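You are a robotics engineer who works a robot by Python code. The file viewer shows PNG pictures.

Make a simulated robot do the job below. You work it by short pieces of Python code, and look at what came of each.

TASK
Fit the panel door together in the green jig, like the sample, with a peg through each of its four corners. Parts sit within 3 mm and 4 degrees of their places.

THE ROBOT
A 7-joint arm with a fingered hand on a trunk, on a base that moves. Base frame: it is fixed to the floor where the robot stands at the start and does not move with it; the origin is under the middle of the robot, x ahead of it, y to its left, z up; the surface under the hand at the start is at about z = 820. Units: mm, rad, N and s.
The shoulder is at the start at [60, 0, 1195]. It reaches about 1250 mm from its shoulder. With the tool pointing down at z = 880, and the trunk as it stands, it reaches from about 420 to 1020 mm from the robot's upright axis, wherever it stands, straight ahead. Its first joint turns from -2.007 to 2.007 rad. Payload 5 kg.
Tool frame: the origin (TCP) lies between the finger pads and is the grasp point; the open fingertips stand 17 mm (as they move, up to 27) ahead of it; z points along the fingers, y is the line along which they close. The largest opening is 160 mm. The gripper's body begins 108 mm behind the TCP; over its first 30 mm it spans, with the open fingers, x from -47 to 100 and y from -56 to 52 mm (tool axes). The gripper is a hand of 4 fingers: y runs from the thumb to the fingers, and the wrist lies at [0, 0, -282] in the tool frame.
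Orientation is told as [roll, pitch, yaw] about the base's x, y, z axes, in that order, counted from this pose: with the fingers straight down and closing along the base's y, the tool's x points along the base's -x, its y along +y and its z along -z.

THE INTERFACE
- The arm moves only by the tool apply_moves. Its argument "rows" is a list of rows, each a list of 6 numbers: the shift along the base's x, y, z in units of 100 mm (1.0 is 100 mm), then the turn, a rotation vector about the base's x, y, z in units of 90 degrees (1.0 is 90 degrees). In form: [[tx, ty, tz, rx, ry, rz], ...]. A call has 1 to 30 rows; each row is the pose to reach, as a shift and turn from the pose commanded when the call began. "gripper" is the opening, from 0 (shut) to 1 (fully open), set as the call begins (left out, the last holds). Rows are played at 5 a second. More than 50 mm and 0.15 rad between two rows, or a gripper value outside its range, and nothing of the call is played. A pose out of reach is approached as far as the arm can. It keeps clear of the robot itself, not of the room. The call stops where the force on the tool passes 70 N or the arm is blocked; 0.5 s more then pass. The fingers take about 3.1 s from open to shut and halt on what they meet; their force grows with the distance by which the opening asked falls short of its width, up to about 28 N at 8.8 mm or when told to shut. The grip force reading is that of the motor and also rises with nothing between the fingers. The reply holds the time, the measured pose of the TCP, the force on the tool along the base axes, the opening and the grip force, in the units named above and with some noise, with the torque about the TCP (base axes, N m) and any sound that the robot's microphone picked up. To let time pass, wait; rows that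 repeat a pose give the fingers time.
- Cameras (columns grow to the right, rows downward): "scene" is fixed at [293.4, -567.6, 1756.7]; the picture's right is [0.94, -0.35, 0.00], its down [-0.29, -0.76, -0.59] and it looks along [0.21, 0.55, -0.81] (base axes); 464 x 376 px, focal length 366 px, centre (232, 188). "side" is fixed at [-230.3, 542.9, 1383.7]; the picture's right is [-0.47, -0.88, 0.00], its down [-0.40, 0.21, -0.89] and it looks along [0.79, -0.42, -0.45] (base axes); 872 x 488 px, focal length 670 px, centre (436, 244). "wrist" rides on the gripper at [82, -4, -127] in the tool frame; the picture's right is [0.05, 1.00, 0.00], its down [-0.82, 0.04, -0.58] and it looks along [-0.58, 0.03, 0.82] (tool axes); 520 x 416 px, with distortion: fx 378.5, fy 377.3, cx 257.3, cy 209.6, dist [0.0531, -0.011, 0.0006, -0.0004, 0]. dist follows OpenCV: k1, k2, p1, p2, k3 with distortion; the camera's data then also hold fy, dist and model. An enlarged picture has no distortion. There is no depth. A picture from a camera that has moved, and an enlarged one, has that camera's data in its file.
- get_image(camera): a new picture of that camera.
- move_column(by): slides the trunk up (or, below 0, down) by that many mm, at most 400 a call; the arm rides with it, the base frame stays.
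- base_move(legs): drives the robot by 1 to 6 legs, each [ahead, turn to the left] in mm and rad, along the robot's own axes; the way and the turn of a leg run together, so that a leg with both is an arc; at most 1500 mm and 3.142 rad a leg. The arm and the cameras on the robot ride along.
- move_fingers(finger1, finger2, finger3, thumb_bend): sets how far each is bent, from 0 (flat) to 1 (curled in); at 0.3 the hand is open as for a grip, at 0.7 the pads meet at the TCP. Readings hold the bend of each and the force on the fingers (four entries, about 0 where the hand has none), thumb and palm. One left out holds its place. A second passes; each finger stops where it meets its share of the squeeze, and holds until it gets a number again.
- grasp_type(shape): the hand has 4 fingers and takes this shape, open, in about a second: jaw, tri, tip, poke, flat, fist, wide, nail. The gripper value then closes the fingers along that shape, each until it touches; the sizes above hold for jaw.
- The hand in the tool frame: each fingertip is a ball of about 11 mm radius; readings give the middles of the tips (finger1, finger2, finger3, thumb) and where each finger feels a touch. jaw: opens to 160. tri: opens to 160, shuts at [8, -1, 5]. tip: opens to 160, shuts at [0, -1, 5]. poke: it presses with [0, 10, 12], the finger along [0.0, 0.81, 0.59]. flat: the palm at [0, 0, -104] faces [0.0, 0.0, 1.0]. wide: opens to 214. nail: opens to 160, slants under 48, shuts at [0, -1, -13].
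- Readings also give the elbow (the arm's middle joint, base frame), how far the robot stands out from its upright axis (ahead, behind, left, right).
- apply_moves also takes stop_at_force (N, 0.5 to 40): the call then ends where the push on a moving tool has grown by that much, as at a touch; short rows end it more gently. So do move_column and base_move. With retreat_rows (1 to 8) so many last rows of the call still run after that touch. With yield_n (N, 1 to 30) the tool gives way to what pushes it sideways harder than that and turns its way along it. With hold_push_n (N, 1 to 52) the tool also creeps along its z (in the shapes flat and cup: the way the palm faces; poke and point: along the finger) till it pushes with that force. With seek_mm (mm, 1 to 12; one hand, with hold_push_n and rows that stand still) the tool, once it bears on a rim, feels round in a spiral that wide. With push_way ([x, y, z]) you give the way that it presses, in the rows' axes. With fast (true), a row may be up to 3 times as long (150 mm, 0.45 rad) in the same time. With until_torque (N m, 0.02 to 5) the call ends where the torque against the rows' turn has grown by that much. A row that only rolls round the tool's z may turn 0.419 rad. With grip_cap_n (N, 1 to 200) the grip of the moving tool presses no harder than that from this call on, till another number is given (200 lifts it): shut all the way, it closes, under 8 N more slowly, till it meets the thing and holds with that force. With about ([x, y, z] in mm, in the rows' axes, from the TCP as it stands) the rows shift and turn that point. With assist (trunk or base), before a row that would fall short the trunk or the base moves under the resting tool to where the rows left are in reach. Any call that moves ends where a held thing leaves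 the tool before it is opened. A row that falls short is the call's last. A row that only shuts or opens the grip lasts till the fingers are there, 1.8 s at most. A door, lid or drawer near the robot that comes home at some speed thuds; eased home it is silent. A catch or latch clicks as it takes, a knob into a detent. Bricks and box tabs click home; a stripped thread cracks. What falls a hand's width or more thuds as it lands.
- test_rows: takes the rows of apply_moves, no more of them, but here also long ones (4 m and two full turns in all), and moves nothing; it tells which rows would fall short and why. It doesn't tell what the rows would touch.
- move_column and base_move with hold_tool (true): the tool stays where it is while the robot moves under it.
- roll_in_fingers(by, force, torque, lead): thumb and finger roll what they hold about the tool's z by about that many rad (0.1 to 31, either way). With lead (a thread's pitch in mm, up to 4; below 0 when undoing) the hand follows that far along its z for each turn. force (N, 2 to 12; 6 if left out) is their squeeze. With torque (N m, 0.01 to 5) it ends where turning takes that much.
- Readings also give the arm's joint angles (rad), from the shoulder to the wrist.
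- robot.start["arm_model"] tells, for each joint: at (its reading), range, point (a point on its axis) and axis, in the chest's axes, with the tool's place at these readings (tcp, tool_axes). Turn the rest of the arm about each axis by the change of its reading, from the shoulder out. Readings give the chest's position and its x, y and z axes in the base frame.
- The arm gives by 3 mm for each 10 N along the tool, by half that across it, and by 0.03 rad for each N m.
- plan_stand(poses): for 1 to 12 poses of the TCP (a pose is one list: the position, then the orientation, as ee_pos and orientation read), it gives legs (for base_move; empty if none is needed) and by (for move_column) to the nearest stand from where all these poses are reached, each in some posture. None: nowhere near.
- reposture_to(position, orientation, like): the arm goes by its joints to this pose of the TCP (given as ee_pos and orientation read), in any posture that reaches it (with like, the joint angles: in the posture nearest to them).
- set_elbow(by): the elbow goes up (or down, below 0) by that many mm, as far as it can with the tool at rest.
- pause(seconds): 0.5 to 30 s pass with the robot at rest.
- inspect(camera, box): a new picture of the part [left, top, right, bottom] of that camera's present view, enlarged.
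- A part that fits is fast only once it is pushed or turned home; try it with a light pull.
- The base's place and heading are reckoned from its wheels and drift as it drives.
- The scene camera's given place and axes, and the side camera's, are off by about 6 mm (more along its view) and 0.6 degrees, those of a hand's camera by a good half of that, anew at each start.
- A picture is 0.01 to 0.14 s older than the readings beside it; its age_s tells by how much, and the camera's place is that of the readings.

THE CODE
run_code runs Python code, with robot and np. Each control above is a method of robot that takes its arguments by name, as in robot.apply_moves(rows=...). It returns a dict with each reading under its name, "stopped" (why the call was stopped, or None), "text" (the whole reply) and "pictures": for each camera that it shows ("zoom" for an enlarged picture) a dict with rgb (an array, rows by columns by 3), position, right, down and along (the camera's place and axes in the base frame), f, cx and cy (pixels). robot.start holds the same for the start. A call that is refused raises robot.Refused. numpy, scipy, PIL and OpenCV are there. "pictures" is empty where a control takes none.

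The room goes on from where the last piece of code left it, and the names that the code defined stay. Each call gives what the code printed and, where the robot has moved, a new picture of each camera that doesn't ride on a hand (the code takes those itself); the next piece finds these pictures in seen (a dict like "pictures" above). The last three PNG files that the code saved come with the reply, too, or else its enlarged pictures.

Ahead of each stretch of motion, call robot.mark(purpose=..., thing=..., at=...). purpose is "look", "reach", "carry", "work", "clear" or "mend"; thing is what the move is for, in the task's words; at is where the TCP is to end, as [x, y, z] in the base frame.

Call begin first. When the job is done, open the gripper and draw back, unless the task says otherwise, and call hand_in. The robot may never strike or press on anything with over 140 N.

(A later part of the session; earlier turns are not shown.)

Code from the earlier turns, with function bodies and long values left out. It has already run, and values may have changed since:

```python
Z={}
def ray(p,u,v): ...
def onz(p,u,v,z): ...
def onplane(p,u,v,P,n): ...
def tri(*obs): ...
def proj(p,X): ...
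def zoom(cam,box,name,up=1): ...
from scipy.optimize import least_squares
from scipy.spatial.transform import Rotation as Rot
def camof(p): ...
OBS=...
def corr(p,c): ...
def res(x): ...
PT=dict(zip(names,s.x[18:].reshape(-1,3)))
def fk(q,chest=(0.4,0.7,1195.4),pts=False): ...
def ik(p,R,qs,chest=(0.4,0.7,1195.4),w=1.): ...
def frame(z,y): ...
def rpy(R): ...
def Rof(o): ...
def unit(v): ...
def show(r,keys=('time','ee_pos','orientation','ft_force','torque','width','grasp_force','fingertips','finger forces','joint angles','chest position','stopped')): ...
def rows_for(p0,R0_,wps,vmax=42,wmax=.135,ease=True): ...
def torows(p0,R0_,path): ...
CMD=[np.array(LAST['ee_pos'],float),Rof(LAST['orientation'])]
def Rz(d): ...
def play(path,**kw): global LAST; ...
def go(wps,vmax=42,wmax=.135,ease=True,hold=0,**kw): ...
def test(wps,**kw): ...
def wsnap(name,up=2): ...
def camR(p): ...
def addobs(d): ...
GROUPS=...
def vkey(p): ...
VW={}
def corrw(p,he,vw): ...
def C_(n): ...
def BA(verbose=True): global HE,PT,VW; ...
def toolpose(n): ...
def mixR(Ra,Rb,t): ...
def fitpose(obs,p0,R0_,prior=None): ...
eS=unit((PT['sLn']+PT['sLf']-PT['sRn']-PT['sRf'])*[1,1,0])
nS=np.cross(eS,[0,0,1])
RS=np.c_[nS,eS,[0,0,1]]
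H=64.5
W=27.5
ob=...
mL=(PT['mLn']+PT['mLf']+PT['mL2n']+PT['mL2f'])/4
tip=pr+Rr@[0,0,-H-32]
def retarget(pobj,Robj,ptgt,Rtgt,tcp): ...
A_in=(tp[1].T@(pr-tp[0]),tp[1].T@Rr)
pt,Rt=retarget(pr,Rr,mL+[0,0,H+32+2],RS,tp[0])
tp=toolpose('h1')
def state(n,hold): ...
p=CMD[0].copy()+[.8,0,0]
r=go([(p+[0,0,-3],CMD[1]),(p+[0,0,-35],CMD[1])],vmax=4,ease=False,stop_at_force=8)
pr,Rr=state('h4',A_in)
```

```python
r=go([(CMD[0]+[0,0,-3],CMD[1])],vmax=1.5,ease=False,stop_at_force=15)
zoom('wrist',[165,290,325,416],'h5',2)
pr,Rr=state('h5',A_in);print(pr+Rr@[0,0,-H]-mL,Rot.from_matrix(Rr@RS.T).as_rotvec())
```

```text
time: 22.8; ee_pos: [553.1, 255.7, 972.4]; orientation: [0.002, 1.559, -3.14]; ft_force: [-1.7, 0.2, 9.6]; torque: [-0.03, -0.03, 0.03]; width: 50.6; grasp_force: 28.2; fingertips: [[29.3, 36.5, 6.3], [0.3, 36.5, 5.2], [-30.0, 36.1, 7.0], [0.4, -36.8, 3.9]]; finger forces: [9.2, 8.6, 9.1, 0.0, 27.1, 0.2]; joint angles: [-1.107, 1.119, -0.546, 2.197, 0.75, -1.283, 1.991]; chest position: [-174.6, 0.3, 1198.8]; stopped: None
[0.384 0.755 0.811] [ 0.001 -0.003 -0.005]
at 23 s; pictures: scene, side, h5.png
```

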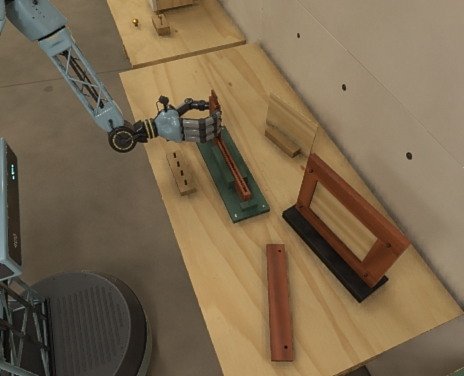

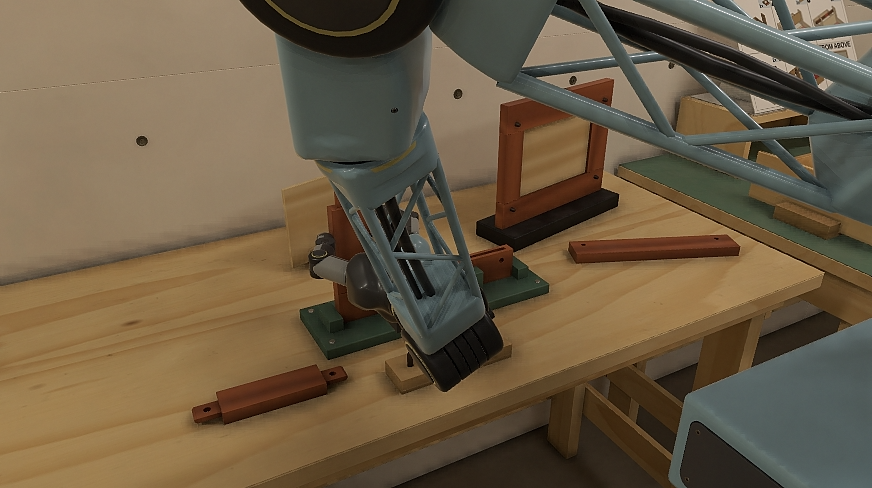

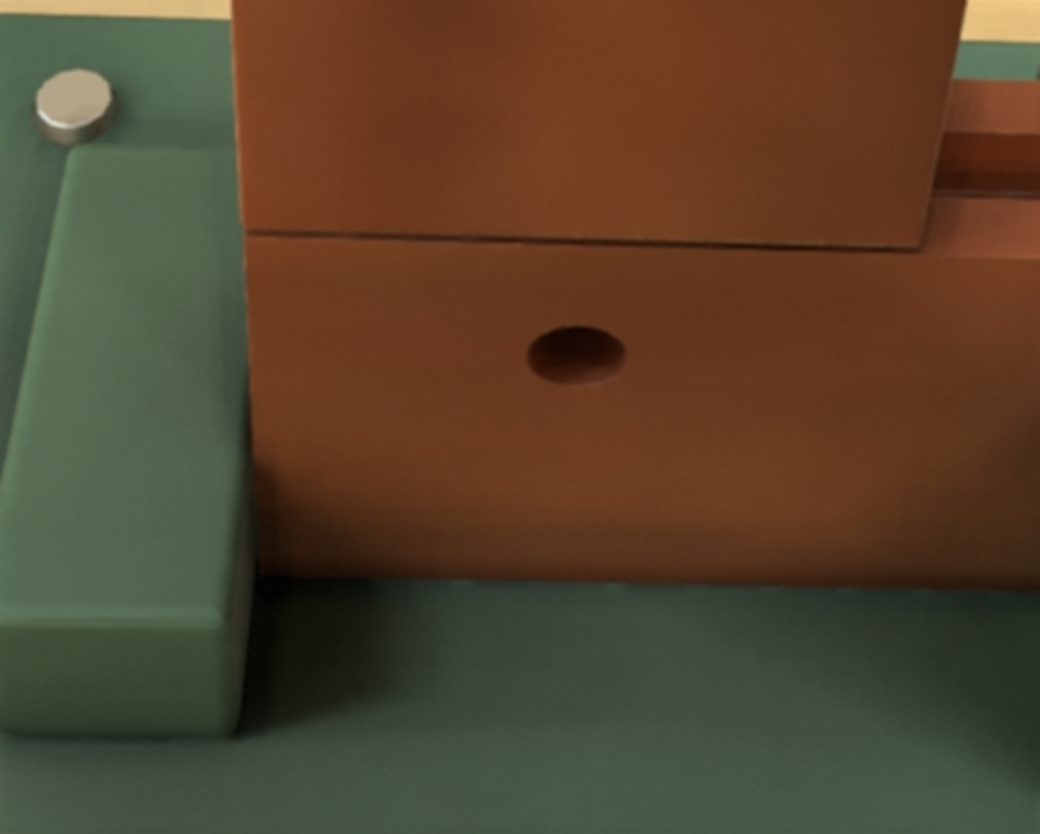

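```python
def handpts(w,held=None):
    S=[]
    t=w/2+11
    for x,s in[(30,1),(0,1),(-30,1),(0,-1)]:
        ch=[np.array([x,s*t,6.]),np.array([x,s*(t+18),-22.]),np.array([x,s*(t*.8+42),-52.]),np.array([x,s*35,-110.])]
        rr=[11,14,16,16]
        for i in range(3):
            for f in(0,.33,.67):S.append(np.r_[ch[i]*(1-f)+ch[i+1]*f,rr[i]*(1-f)+rr[i+1]*f])
    for x in(-22,22):
        for y in(-28,28):
            for z in(-130,-155):S.append([x,y,z,28])
    S+=[[82,-4,-135,22],[60,-4,-140,12],[0,0,-190,38],[0,0,-230,45],[0,0,-282,62]]
    if held is not None:S+=list(held)
    return np.array(S,float)
def box(c,R,h):return(np.array(c,float),np.array(R,float),np.array(h,float))
cS=(PT['sLn']+PT['sLf']+PT['sRn']+PT['sRf'])/4
eP=unit((PT['PtL']-PT['PtR'])*[1,1,0]);nP=np.cross(eP,[0,0,1]);eM=unit((PT['smL']-PT['smR'])*[1,1,0]);nM=np.cross(eM,[0,0,1])
OB={'table':box([640,130,800],np.eye(3),[320,650,21]),'wall':box([1000,130,1200],np.eye(3),[50,900,600]),
'jigbase':box(cS-[0,0,59],RS,[58,190,9]),'stile':box(cS-[0,0,25],RS,[9.5,150,25]),'jaws':box(cS-[0,0,34],RS,[30,85,18]),
'railA':box(mL+[0,0,81],RS,[9,28,81]),'pegblock':box([416,179,831],np.eye(3),[27,86,11]),'pegs':box([416,179,851],np.eye(3),[5,65,11]),
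'panel':box((PT['PtL']+PT['PtR'])/2-[0,0,75],np.c_[nP,eP,[0,0,1]],[3,107,75]),'sample':box((PT['smL']+PT['smR'])/2+9*nM-[0,0,128],np.c_[nM,eM,[0,0,1]],[20,151,128]),
'samplebase':box([745,-227,835],np.c_[nM,eM,[0,0,1]],[53,162,15])}
def clear(path,w,held=None,skip=(),sub=3):
    S=handpts(w,held);out={}
    pp=[(CMD[0],CMD[1])]+list(path)
    for i in range(1,len(pp)):
      for f in np.arange(1,sub+1)/sub:
        p=pp[i-1][0]*(1-f)+pp[i][0]*f;R=mixR(pp[i-1][1],pp[i][1],f)
        X=p+S[:,:3]@R.T
        for k,(c,Rb,h) in OB.items():
            if k in skip:continue
            q=np.abs((X-c)@Rb)-h;d=np.linalg.norm(np.maximum(q,0),axis=1)+np.minimum(q.max(1),0)-S[:,3];j=d.argmin()
            out.setdefault(k,[]).append((round(float(d[j]),1),i,S[j,:3].round(0).tolist()))
    for k,v in out.items():
        if min(v)[0]<40:print('  ',k,min(v),[min(a[0] for a in v if a[1]==i) for i in range(1,len(pp))])
aB=unit((PT['B1']+PT['B2']-PT['B3']-PT['B4'])*[1,1,0]);cB=(PT['B1']+PT['B2']+PT['B3']+PT['B4'])/4
RB=frame([0,0,-1],np.cross([0,0,-1],aB));print(RB,cB)
pB=cB-10*aB+.7*RB[:,1]
Rn=CMD[1];p=CMD[0]+[0,0,2]
wps=[(p-40*nS,Rn),([485,310,975],mixR(Rn,RB,.35)),([pB[0],pB[1]-10,925],mixR(Rn,RB,.9)),([pB[0],pB[1],870],RB)]
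path=rows_for(*CMD,wps,vmax=30,wmax=.12);clear(path,64)
print(robot.test_rows(rows=torows(*CMD,path))['text'])
```

```text
[[ 0.029  1.     0.   ]
 [ 1.    -0.029  0.   ]
 [ 0.     0.    -1.   ]] [458.961 411.546 838.702]
   table (32.0, 20, [30.0, 43.0, 6.0]) [100.1, 101.8, 106.1, 114.6, 117.9, 121.0, 123.8, 126.4, 125.7, 123.2, 120.0, 116.2, 111.8, 106.6, 100.8, 94.3, 87.1, 76.7, 48.1, 32.0]
   railA (3.7, 1, [0.0, -43.0, 6.0]) [3.7, 14.2, 27.7, 27.6, 26.9, 25.3, 23.6, 23.0, 24.3, 29.0, 31.3, 33.2, 36.1, 36.7, 36.0, 36.4, 40.7, 48.6, 58.5, 67.5]
every row is in reach
fingertips at the last pose, as now bent (base frame): [[497.0, 430.0, 864.0], [497.0, 400.0, 864.0], [496.0, 370.0, 864.0], [424.0, 402.0, 866.0]]
at 23 s; pictures: scene, side
```

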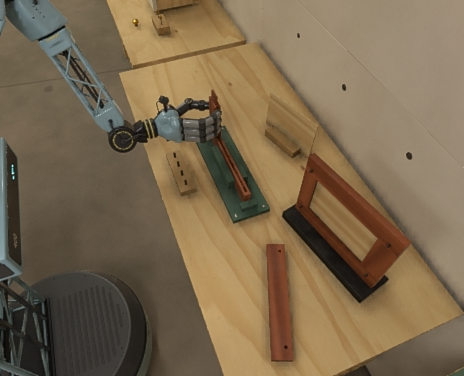

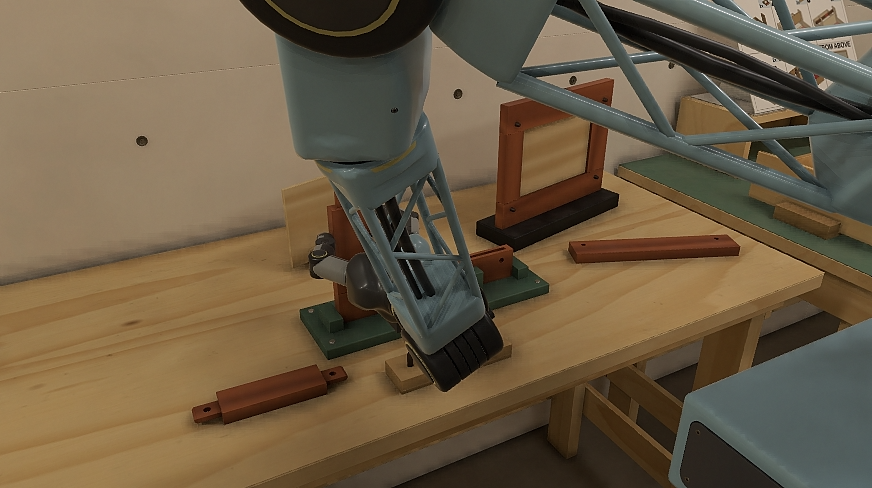

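```python
robot.mark(purpose='clear',thing='wide rail',at=[float(x) for x in p-40*nS])
r=go([(p,Rn)],ease=False,gripper=.41)
robot.mark(purpose='reach',thing='narrow rail',at=[float(pB[0]),float(pB[1]),839])
r=go(wps,vmax=30,wmax=.12)
wsnap('i0')
tp=toolpose('i0');print(tp[0],CMD[0],Rot.from_matrix(tp[1]@RB.T).as_rotvec())
```

```text
time: 23.5; ee_pos: [554.5, 254.5, 970.9]; orientation: [0.051, 1.558, -3.09]; ft_force: [-0.1, 1.2, 1.1]; torque: [0.02, -0.02, 0.02]; width: 53.8; grasp_force: 0.1; fingertips: [[29.8, 36.6, 7.6], [0.9, 37.1, 6.2], [-29.9, 37.7, 7.1], [0.0, -39.9, 4.1]]; finger forces: [0.4, 0.2, 0.4, 0.1, 1.6, 0.0]; joint angles: [-1.105, 1.117, -0.546, 2.199, 0.747, -1.283, 1.991]; chest position: [-174.1, 0.6, 1198.5]; stopped: None
time: 28.9; ee_pos: [461.0, 402.4, 869.2]; orientation: [0.001, 0.0, -1.593]; ft_force: [0.0, -0.9, 0.4]; torque: [0.04, 0.03, 0.01]; width: 65.4; grasp_force: 0.0; fingertips: [[30.3, 43.6, 5.8], [0.1, 43.2, 5.7], [-30.4, 43.1, 6.7], [-0.3, -44.8, 4.1]]; finger forces: [0.0, 0.1, 0.1, 0.0, 0.0, 0.0]; joint angles: [-0.119, 0.99, 0.717, 1.688, -0.862, 0.81, 1.262]; chest position: [-173.2, -0.3, 1199.7]; stopped: None
[462.185 402.156 867.983] [459.374 401.53  870.   ] [ 0.    -0.003  0.006]
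at 29 s; pictures: scene, side, i0.png
```

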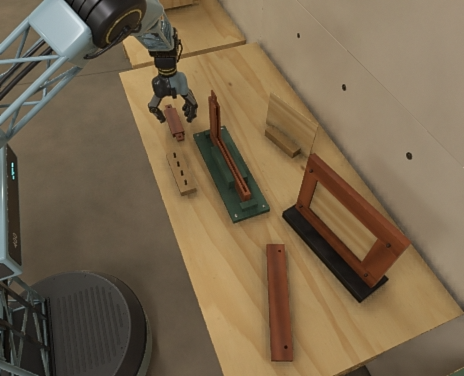

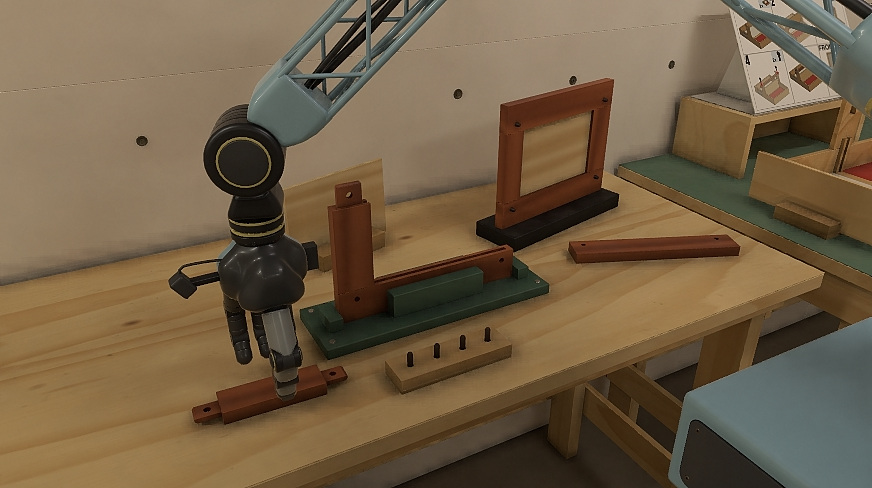

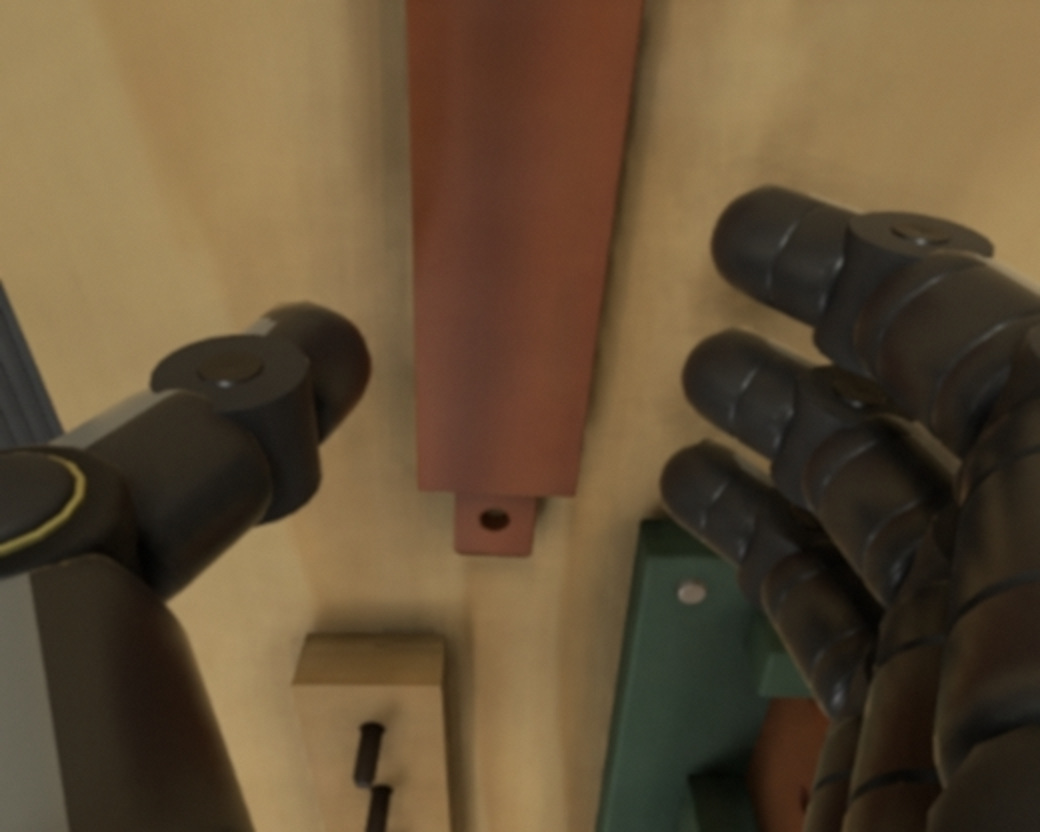

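```python
zoom('wrist',[135,230,370,416],'i1',2)
zoom('side',[310,170,400,320],'i2')
```

```text
at 29 s; pictures: i1.png, i2.png
```

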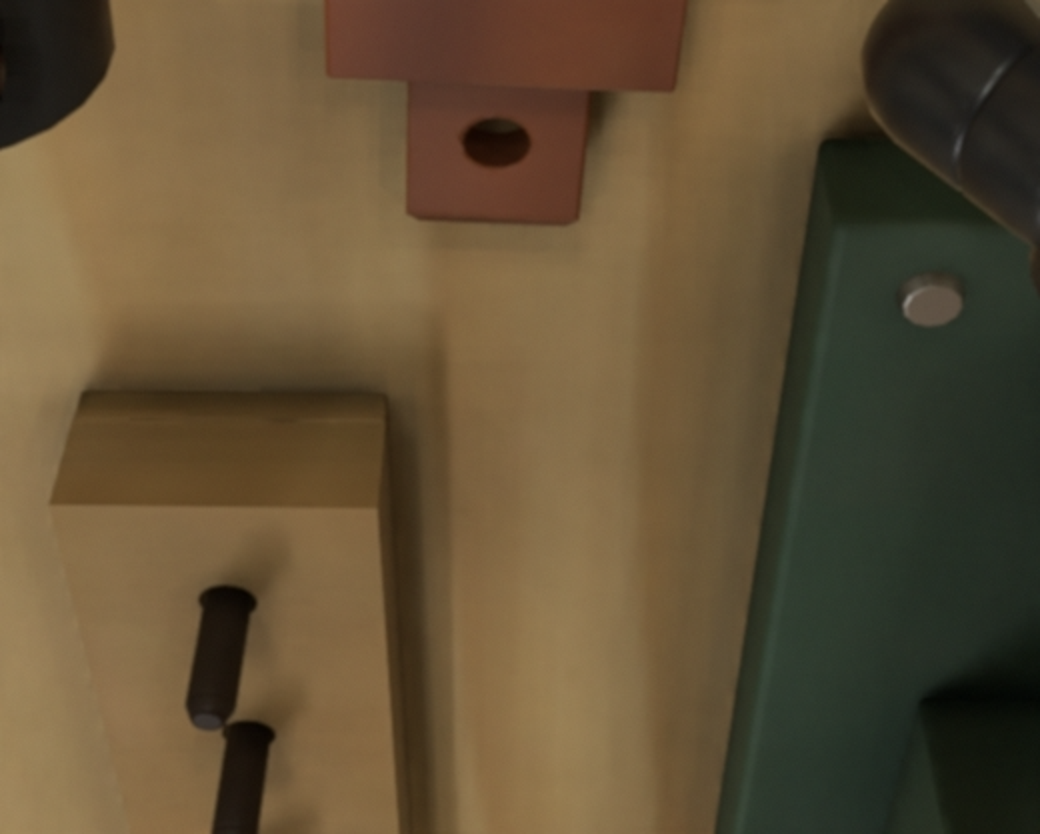

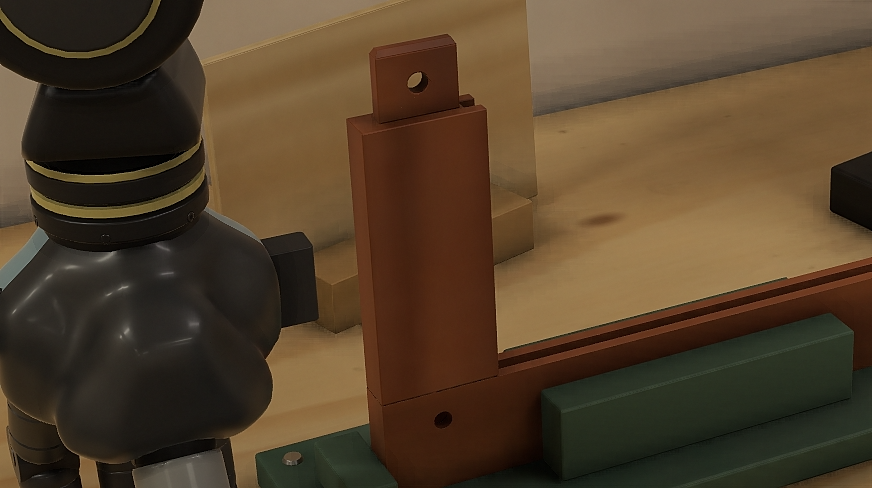

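```python
addobs({'B3':[('i1',327,77)],'B4':[('i1',676,91)],'Bh2':[('i1',496,142)],'scLn':[('i1',932,305)],'k1':[('i1',51,504)],'k2':[('i1',379,508)],'p1':[('i1',207,721)],'p1b':[('i1',228,603)]})
print([ (k,(proj(C_('i1'),PT[k])-OBS[k][-1][1:]).round(1)) for k in['B3','B4','Bh2','scLn','k1','k2','p1']])
BA(False)
aB=unit((PT['B1']+PT['B2']-PT['B3']-PT['B4'])*[1,1,0]);cB=(PT['B1']+PT['B2']+PT['B3']+PT['B4'])/4
RB=frame([0,0,-1],np.cross([0,0,-1],aB));pB=cB-10*aB+.7*RB[:,1]
tp=toolpose('i1');print(pB,tp[0],CMD[0],VW[vkey(Z['i1'])])
```

```text
[('B3', array([14.4,  3.6])), ('B4', array([6.4, 4.7])), ('Bh2', array([8.8, 3.3])), ('scLn', array([8.2, 2.3])), ('k1', array([7.2, 5.2])), ('k2', array([3.6, 3.9])), ('p1', array([7. , 8.3]))]
cost 43.32596916025609 HE [-2.38   0.053 -3.929] [-2.321 -0.835 -0.692] [ 5.12  -0.612 -1.023  0.004 -0.008 -0.007] [-2.384  1.677 -2.184 -0.     0.004  0.003]
(np.float64(427.2), np.float64(256.2), np.float64(1101.8)) [ 0.051  0.406 -0.113] [ 0.218  0.021 -0.033]
(np.float64(452.1), np.float64(347.5), np.float64(1276.7)) [ 0.297 -0.839  0.548] [-0.13  -0.477 -2.591]
(np.float64(455.7), np.float64(345.3), np.float64(1277.0)) [-0.453 -0.088 -0.198] [-0.191  1.071 -0.037]
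(np.float64(459.1), np.float64(484.1), np.float64(995.1)) [ 0.365 -0.133  0.053] [-0.165 -0.103  0.142]
(np.float64(750.1), np.float64(369.0), np.float64(1086.9)) [-0.231  0.073  0.113] [0.085 0.857 0.65 ]
(np.float64(754.6), np.float64(364.6), np.float64(975.8)) [ 0.178 -0.139 -0.23 ] [-0.176 -0.419 -0.218]
sLf [571.4 284.2 887.7] [('a7', [3.6, -1.1])]
PbL [766.7 289.1 828.2] [('c4', [1.0, -3.5])]
r1 [740.8 243.7 849.6] [('c4', [0.9, -3.4])]
[458.783 401.597 838.64 ] [462.185 402.156 867.983] [459.374 401.53  870.   ] [ 0.365 -0.133  0.053 -0.    -0.     0.   ]
at 29 s; pictures: none, as the robot has not moved
```

```python
def sync():
    p=robot.get_image(camera='wrist')['pictures']['wrist'];t=toolpose(p);CMD[0],CMD[1]=t[0],t[1];return t
sync()
r=go([([pB[0],pB[1],848],RB),([pB[0],pB[1],838.8],RB)],vmax=12,ease=False,gripper=.35)
print(toolpose(robot.get_image(camera='wrist')['pictures']['wrist'])[0])
r=go([(CMD[0],CMD[1])],gripper=.12)
wsnap('j0')
```

```text
time: 30.0; ee_pos: [457.5, 402.2, 840.1]; orientation: [0.0, -0.004, -1.606]; ft_force: [0.8, 0.2, 0.3]; torque: [0.01, -0.01, -0.03]; width: 56.6; grasp_force: 0.1; fingertips: [[29.6, 38.8, 5.9], [0.4, 38.9, 5.5], [-29.9, 38.2, 6.0], [0.3, -41.2, 3.9]]; finger forces: [0.0, 0.0, 0.0, 0.0, 0.0, 0.0]; joint angles: [-0.145, 1.018, 0.679, 1.688, -0.878, 0.771, 1.292]; chest position: [-173.1, -0.4, 1199.7]; stopped: None
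[458.692 402.189 839.291]
time: 31.3; ee_pos: [457.4, 402.2, 839.8]; orientation: [0.0, -0.004, -1.606]; ft_force: [0.4, 0.1, -0.1]; torque: [0.02, 0.03, -0.03]; width: 39.3; grasp_force: 28.0; fingertips: [[29.8, 29.9, 5.1], [0.5, 29.9, 6.2], [-29.8, 30.0, 7.3], [-0.1, -32.3, 4.6]]; finger forces: [8.7, 8.3, 9.6, 0.0, 26.6, 0.0]; joint angles: [-0.145, 1.018, 0.679, 1.689, -0.88, 0.77, 1.292]; chest position: [-173.0, -0.4, 1199.6]; stopped: None
at 31 s; pictures: scene, side, j0.png
```

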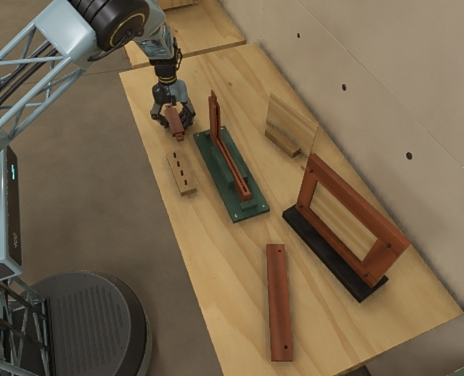

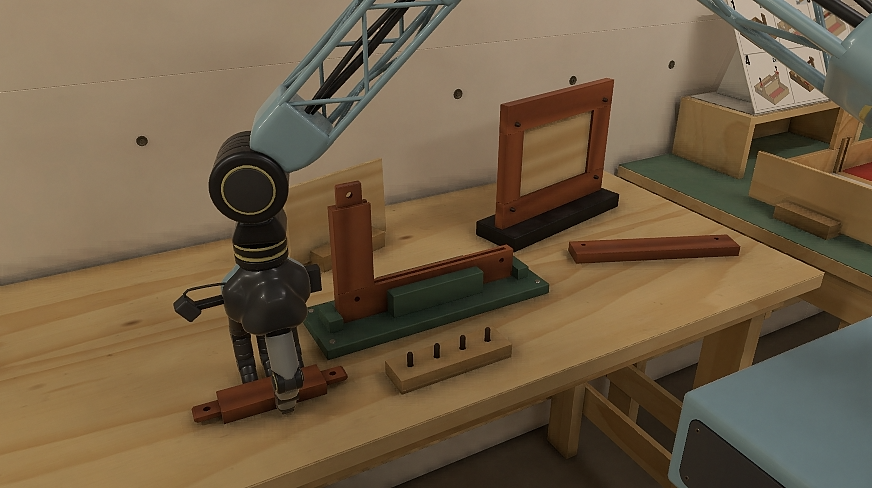

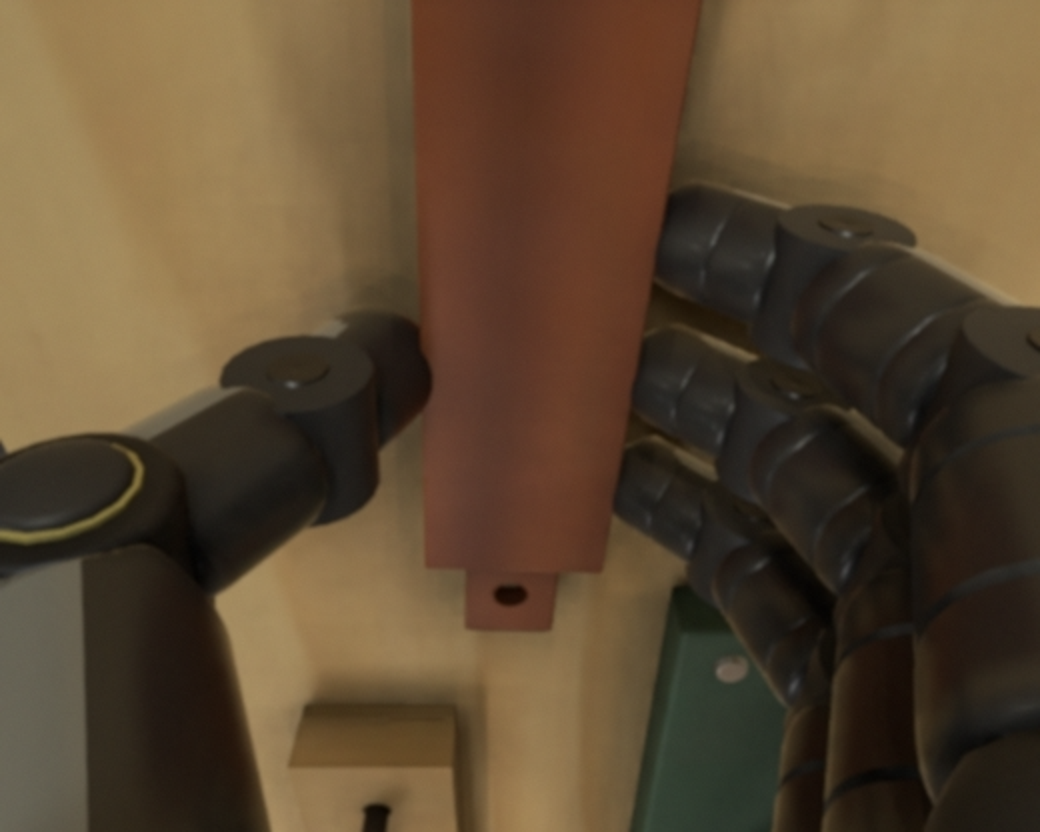

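```python
eS=unit((PT['sLn']+PT['sLf']-PT['sRn']-PT['sRf'])*[1,1,0]);nS=np.cross(eS,[0,0,1]);RS=np.c_[nS,eS,[0,0,1]]
tp=toolpose('j0');RBo=np.c_[[0,0,-1],np.cross(-aB,[0,0,-1]),-aB];print(RBo,np.linalg.det(RBo))
pBo=cB-[0,0,9]
WB=21.5
for X,uv in[((-9,-WB,H),(426,568)),((-9,WB,H),(602,572)),((-3.5,0,79.8),(510,594))]:print(proj(C_('j0'),pBo+RBo@X)-uv)
B_in=(tp[1].T@(pBo-tp[0]),tp[1].T@RBo);print(B_in)
mR=(PT['mRn']+PT['mRf'])/2+12.4*eS;print(mR,PT['hR']+9.3*nS)
def tool_for(po,Ro,hold):
    R=Ro@hold[1].T;return po-R@hold[0],R
preB,RBin=tool_for(mR+[0,0,H+32+14],RS,B_in);print(preB)
sync()
held=[[x,y,9,13] for x in range(-80,101,20) for y in(-10,10)]
_hp=handpts
def handpts(w,held=None):
    return np.vstack([_hp(w,held),[[-52,0,-150,18]]])
wps=[([457,398,890],mixR(CMD[1],RBin,.02)),([440,290,1000],mixR(CMD[1],RBin,.35)),([470,120,1030],mixR(CMD[1],RBin,.75)),([540,22,1025],mixR(CMD[1],RBin,.97)),(preB,RBin)]
path=rows_for(*CMD,wps,vmax=34,wmax=.11);clear(path,40,held)
print(len(path),robot.test_rows(rows=torows(*CMD,path))['text'])
```

```text
[[ 0.     1.    -0.029]
 [ 0.    -0.029 -1.   ]
 [-1.     0.     0.   ]] 0.9999999999999997
[ 0.796 -0.047]
[-1.24   1.542]
[1.419 1.357]
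(array([ 9.428, -0.602,  9.394]), array([[ 0.004,  0.006, -1.   ],
       [-0.002,  1.   ,  0.006],
       [ 1.   ,  0.002,  0.005]]))
[565.222   6.707 887.855] [565.086   6.928 873.389]
[ 555.778    7.121 1007.744]
   table (1.4, 1, [100.0, -10.0, 9.0]) [1.4, 23.1, 48.8, 64.9, 79.0, 90.8, 99.8, 105.6, 108.0, 107.7, 107.2, 106.4, 105.4, 104.2, 102.5, 100.4, 97.9, 95.7, 93.7, 91.8, 86.2, 73.7]
   jigbase (24.7, 1, [-80.0, 10.0, 9.0]) [24.7, 30.8, 52.5, 75.2, 97.1, 114.9, 126.7, 132.6, 129.2, 124.4, 122.5, 120.4, 117.0, 112.6, 106.7, 99.7, 91.6, 82.7, 76.9, 74.9, 69.3, 56.8]
   stile (6.8, 22, [100.0, -10.0, 9.0]) [74.8, 79.4, 77.0, 78.7, 88.5, 103.9, 115.8, 127.2, 132.8, 132.7, 129.4, 125.2, 120.8, 115.0, 107.7, 99.1, 88.0, 71.4, 51.9, 33.4, 19.4, 6.8]
   jaws (35.1, 22, [100.0, 10.0, 9.0]) [108.8, 106.3, 104.8, 105.6, 110.3, 119.2, 131.1, 142.9, 149.1, 147.3, 141.0, 130.6, 117.7, 106.5, 99.2, 91.0, 80.8, 66.6, 51.1, 42.7, 39.5, 35.1]
22 every row is in reach
fingertips at the last pose, as now bent (base frame): [[560.0, 35.0, 980.0], [560.0, 35.0, 1010.0], [560.0, 35.0, 1040.0], [559.0, -27.0, 1010.0]]
at 31 s; pictures: scene, side
```

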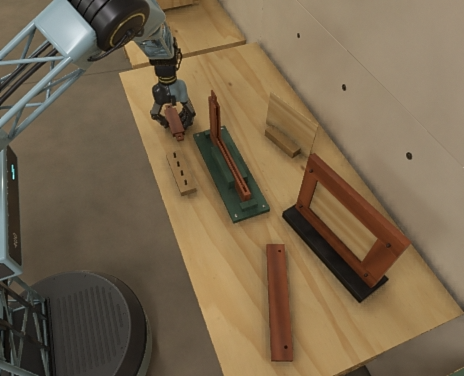

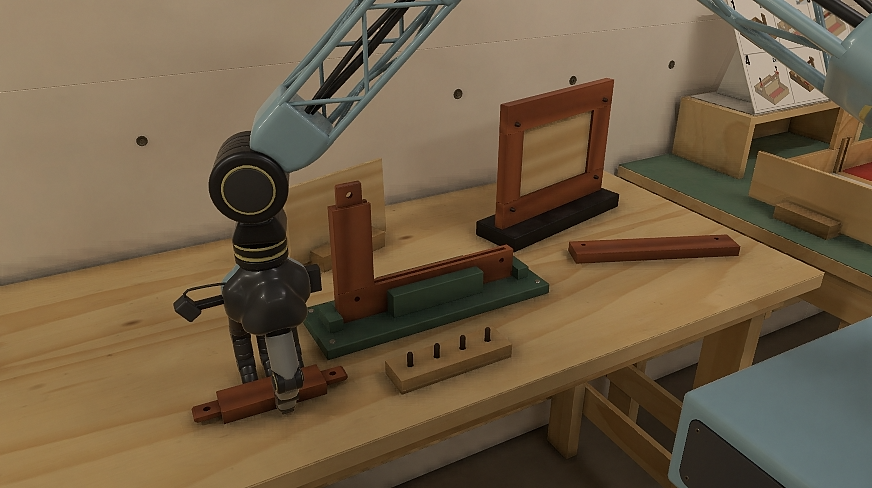

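```python
robot.mark(purpose='carry',thing='narrow rail to the right mortise',at=[float(x) for x in preB])
r=play(path)
wsnap('k0')
pr,Rr=state('k0',B_in);print(pr+Rr@[0,0,-H-32]-mR,Rot.from_matrix(Rr@RS.T).as_rotvec())
zoom('scene',[220,150,285,215],'k1',2)
zoom('side',[440,110,580,290],'k2')
```

```text
time: 37.3; ee_pos: [556.2, 7.7, 1007.4]; orientation: [1.54, -1.566, -1.526]; ft_force: [-0.3, -0.4, -0.6]; torque: [0.03, 0.03, 0.03]; width: 39.3; grasp_force: 28.2; fingertips: [[29.4, 28.4, 5.5], [-0.2, 28.6, 6.1], [-30.3, 29.4, 5.7], [-0.1, -32.3, 4.6]]; finger forces: [8.7, 8.5, 9.1, 0.0, 26.4, 0.0]; joint angles: [-0.695, 1.133, -0.684, 2.391, -2.862, 1.644, 2.234]; chest position: [-173.3, -0.4, 1199.7]; stopped: None
[ 1.817  0.611 13.59 ] [-0.004  0.006  0.003]
at 37 s; pictures: scene, side, k0.png, k1.png, k2.png
```

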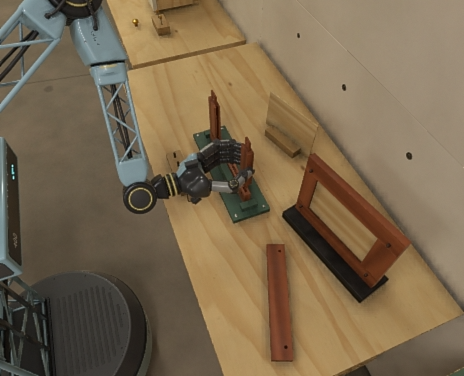

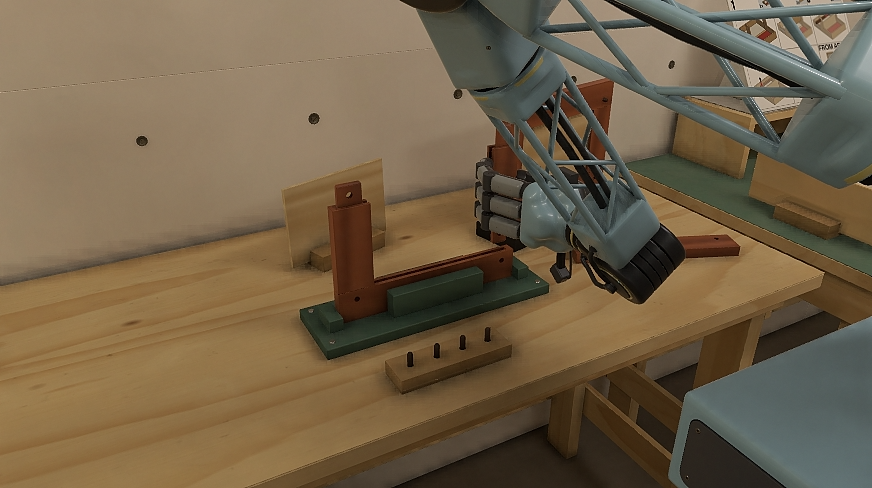

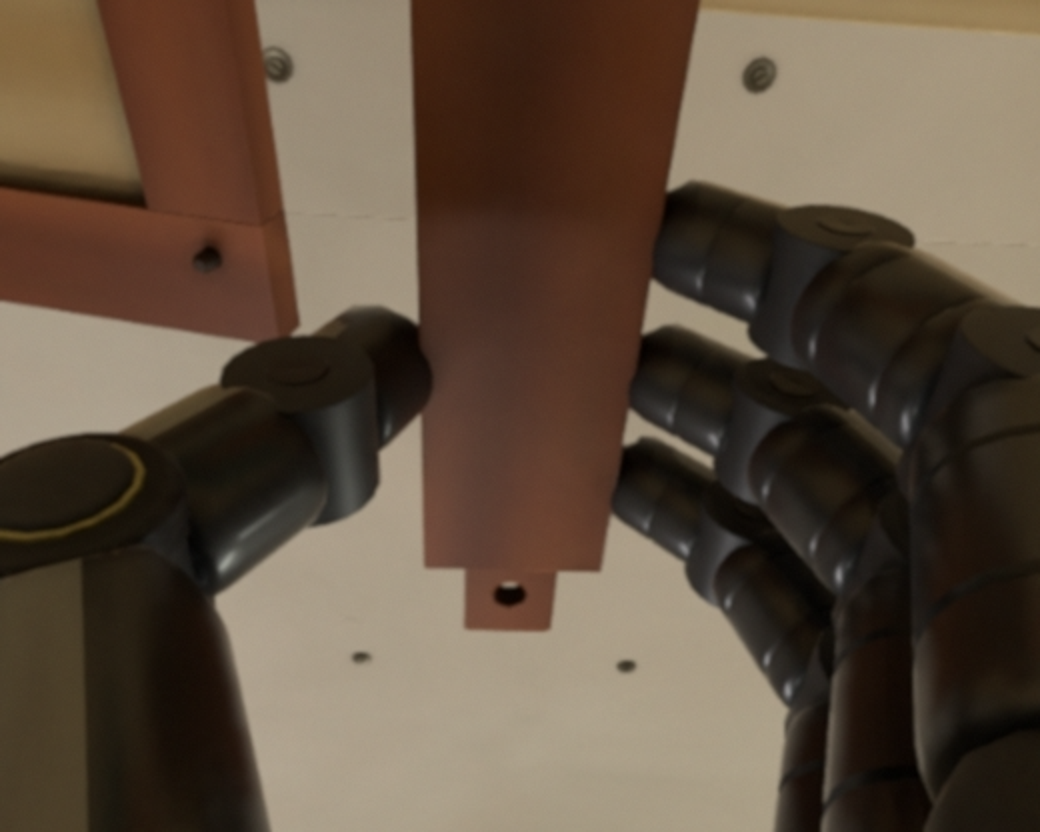

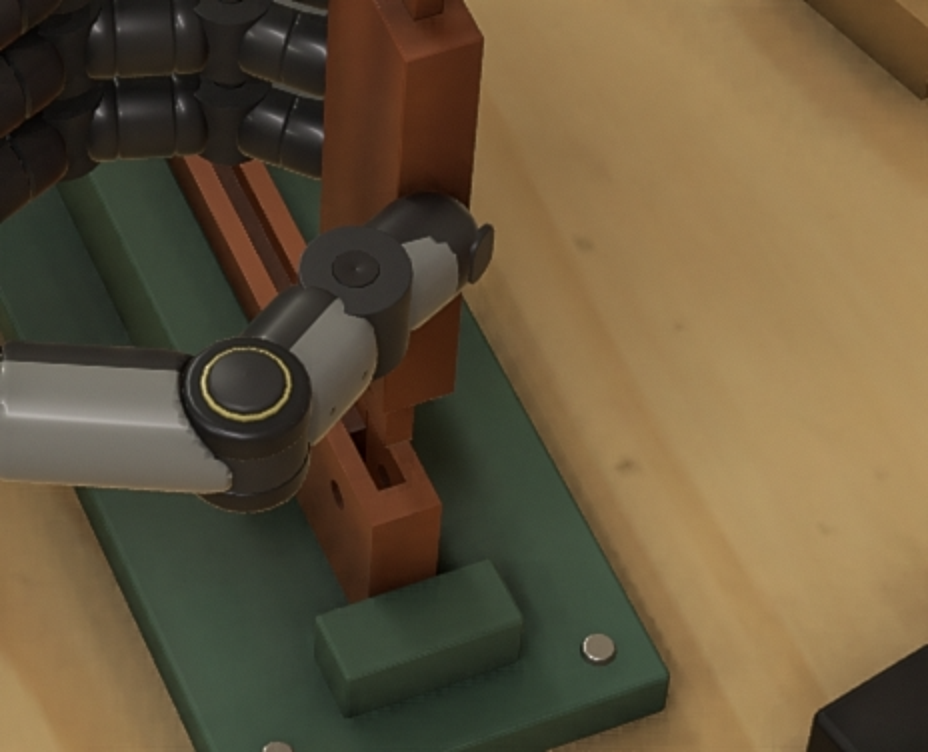

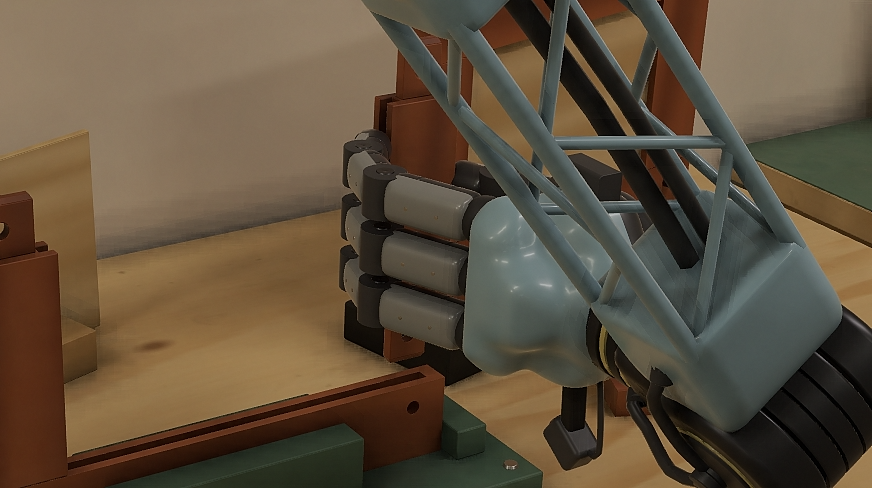

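```python
zoom('side',[480,225,540,270],'k3')
zoom('scene',[228,178,268,210],'k4',2)
zoom('side',[470,125,540,170],'k5')
print(Z['k3']['f'],Z['k4']['f'])
```

```text
7269.9 8480.0
at 37 s; pictures: k3.png, k4.png, k5.png
```

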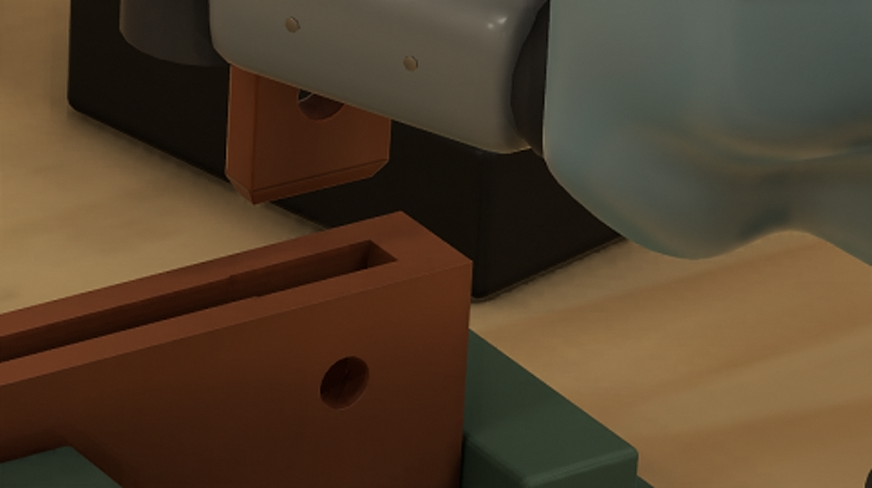

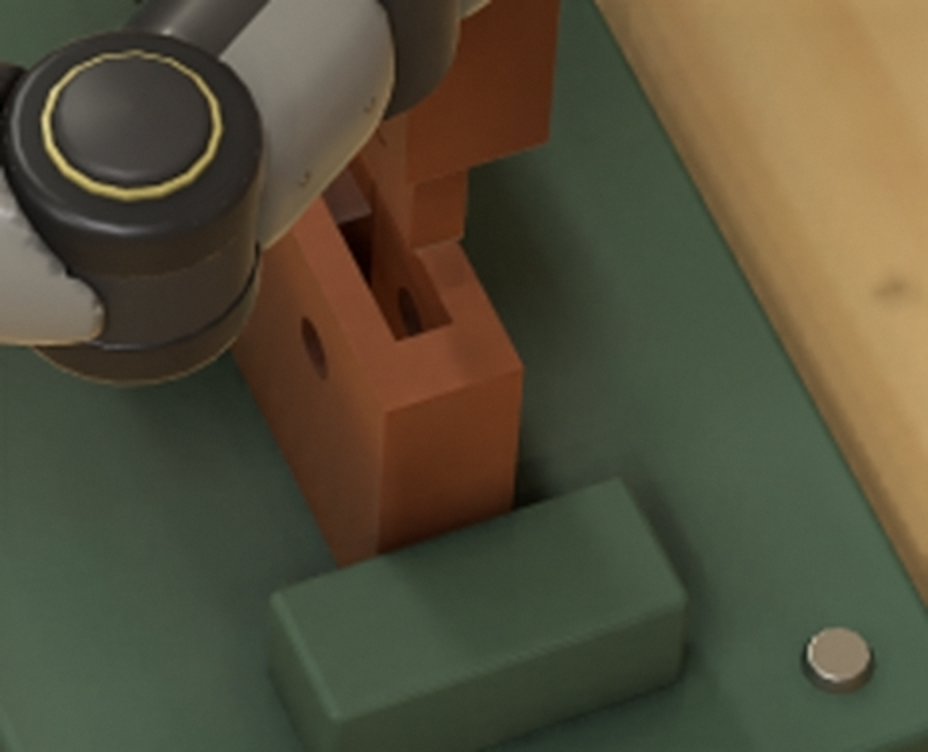

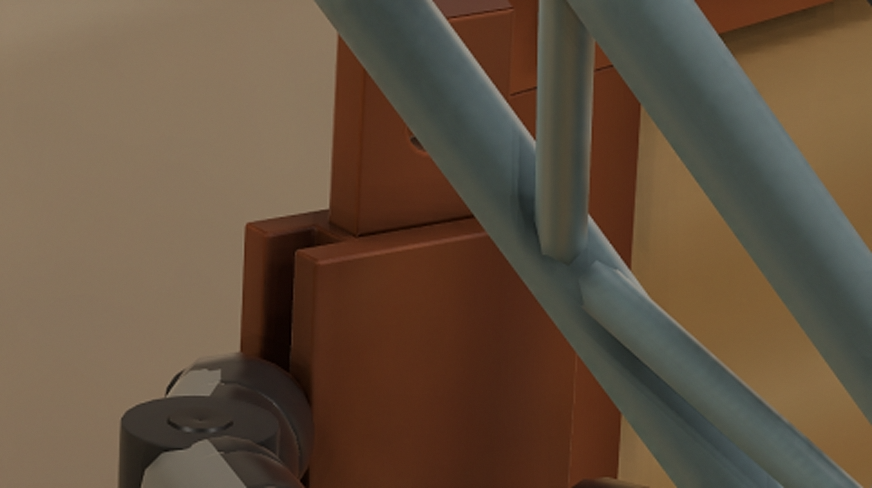

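```python
SC=4
for n,u,v,k in[('k3',398,260,'mRn'),('k3',369,239,'mRf'),('k3',473,263,'sRn'),('k3',401,211,'sRf'),('k3',344,383,'hR'),('k4',398,341,'mRn'),('k4',450,323,'mRf'),('k4',386,412,'sRn'),('k4',523,368,'sRf'),('k4',314,347,'hR')]:
    print(n,k,(proj(C_(n),PT[k])-[u,v]).round(1))
zS=PT['mRn'][2]
m4=[onz(C_('k3'),u,v,zS) for u,v in[(398,260),(369,239),(258,297),(230,277)]];print(np.round(m4,1),np.mean(m4,0))
ob=[('k3',250,193,(-3.5,11.8,-H-29)),('k3',389,160,(-3.5,-11.8,-H-29)),('k3',226,174,(3.5,11.8,-H-29)),('k4',407,183,(-9,-WB,-H)),('k4',549,141,(9,-WB,-H)),('k4',411,247,(-3.5,-11.8,-H-29)),('k4',463,233,(3.5,-11.8,-H-29)),
('k5',316,260,(-9,WB,H)),('k5',245,224,(9,WB,H)),('k1',406,62,(-9,-WB,H)),('k1',483,37,(9,-WB,H))]
pr2,Rr2=fitpose(ob,pr,Rr,prior=[3,3,3,.01,.01,.005])
print(pr2+Rr2@[0,0,-H-32]-mR,Rot.from_matrix(Rr2@RS.T).as_rotvec())
```

```text
k3 mRn [-1.3  0.4]
k3 mRf [0.7 0.2]
k3 sRn [-1.9 -2. ]
k3 sRf [-1.1 -0.3]
k3 hR [-1.  -2.2]
k4 mRn [-3.8 -1.8]
k4 mRf [ 0.9 -0.1]
k4 sRn [-0.9 -1.1]
k4 sRf [-1.2 -2.8]
k4 hR [-2.4 -2.8]
[[561.6  -5.9 887.8]
 [569.4  -5.8 887.8]
 [561.2  18.9 887.8]
 [568.6  19.1 887.8]] [565.21    6.596 887.841]
res [[1.1, -1.3], [-2.8, -1.5], [-0.6, -1.1], [1.7, -0.4], [-3.3, -1.1], [-0.6, 2.7], [-0.7, 0.5], [0.2, 2.3], [0.2, 0.9], [1.5, -1.4], [0.4, 1.4]]
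[ 1.908  0.922 13.294] [ 0.003  0.001 -0.007]
at 37 s; pictures: none, as the robot has not moved
```

```python
r=go([(CMD[0]+[-1.9,-.9,-11.5],CMD[1])],vmax=6,ease=False)
zoom('scene',[228,178,268,210],'l1',2)
zoom('side',[480,225,540,270],'l2')
wsnap('l0',1)
pr,Rr=state('l0',B_in);print(pr+Rr@[0,0,-H-32]-mR,Rot.from_matrix(Rr@RS.T).as_rotvec())
```

```text
time: 38.0; ee_pos: [553.5, 4.1, 999.6]; orientation: [1.155, -1.568, -1.143]; ft_force: [-0.1, 0.3, -1.5]; torque: [0.0, 0.01, -0.02]; width: 39.3; grasp_force: 27.6; fingertips: [[29.4, 28.4, 5.5], [-0.2, 28.6, 6.1], [-30.3, 29.4, 5.7], [-0.1, -32.3, 4.6]]; finger forces: [8.7, 8.5, 9.1, 0.0, 26.5, 0.1]; joint angles: [-0.693, 1.157, -0.679, 2.388, -2.847, 1.655, 2.244]; chest position: [-172.9, -0.6, 1199.2]; stopped: None
[-1.766 -2.108  3.047] [-0.004  0.007 -0.002]
at 38 s; pictures: scene, side, l1.png, l2.png, l0.png
```

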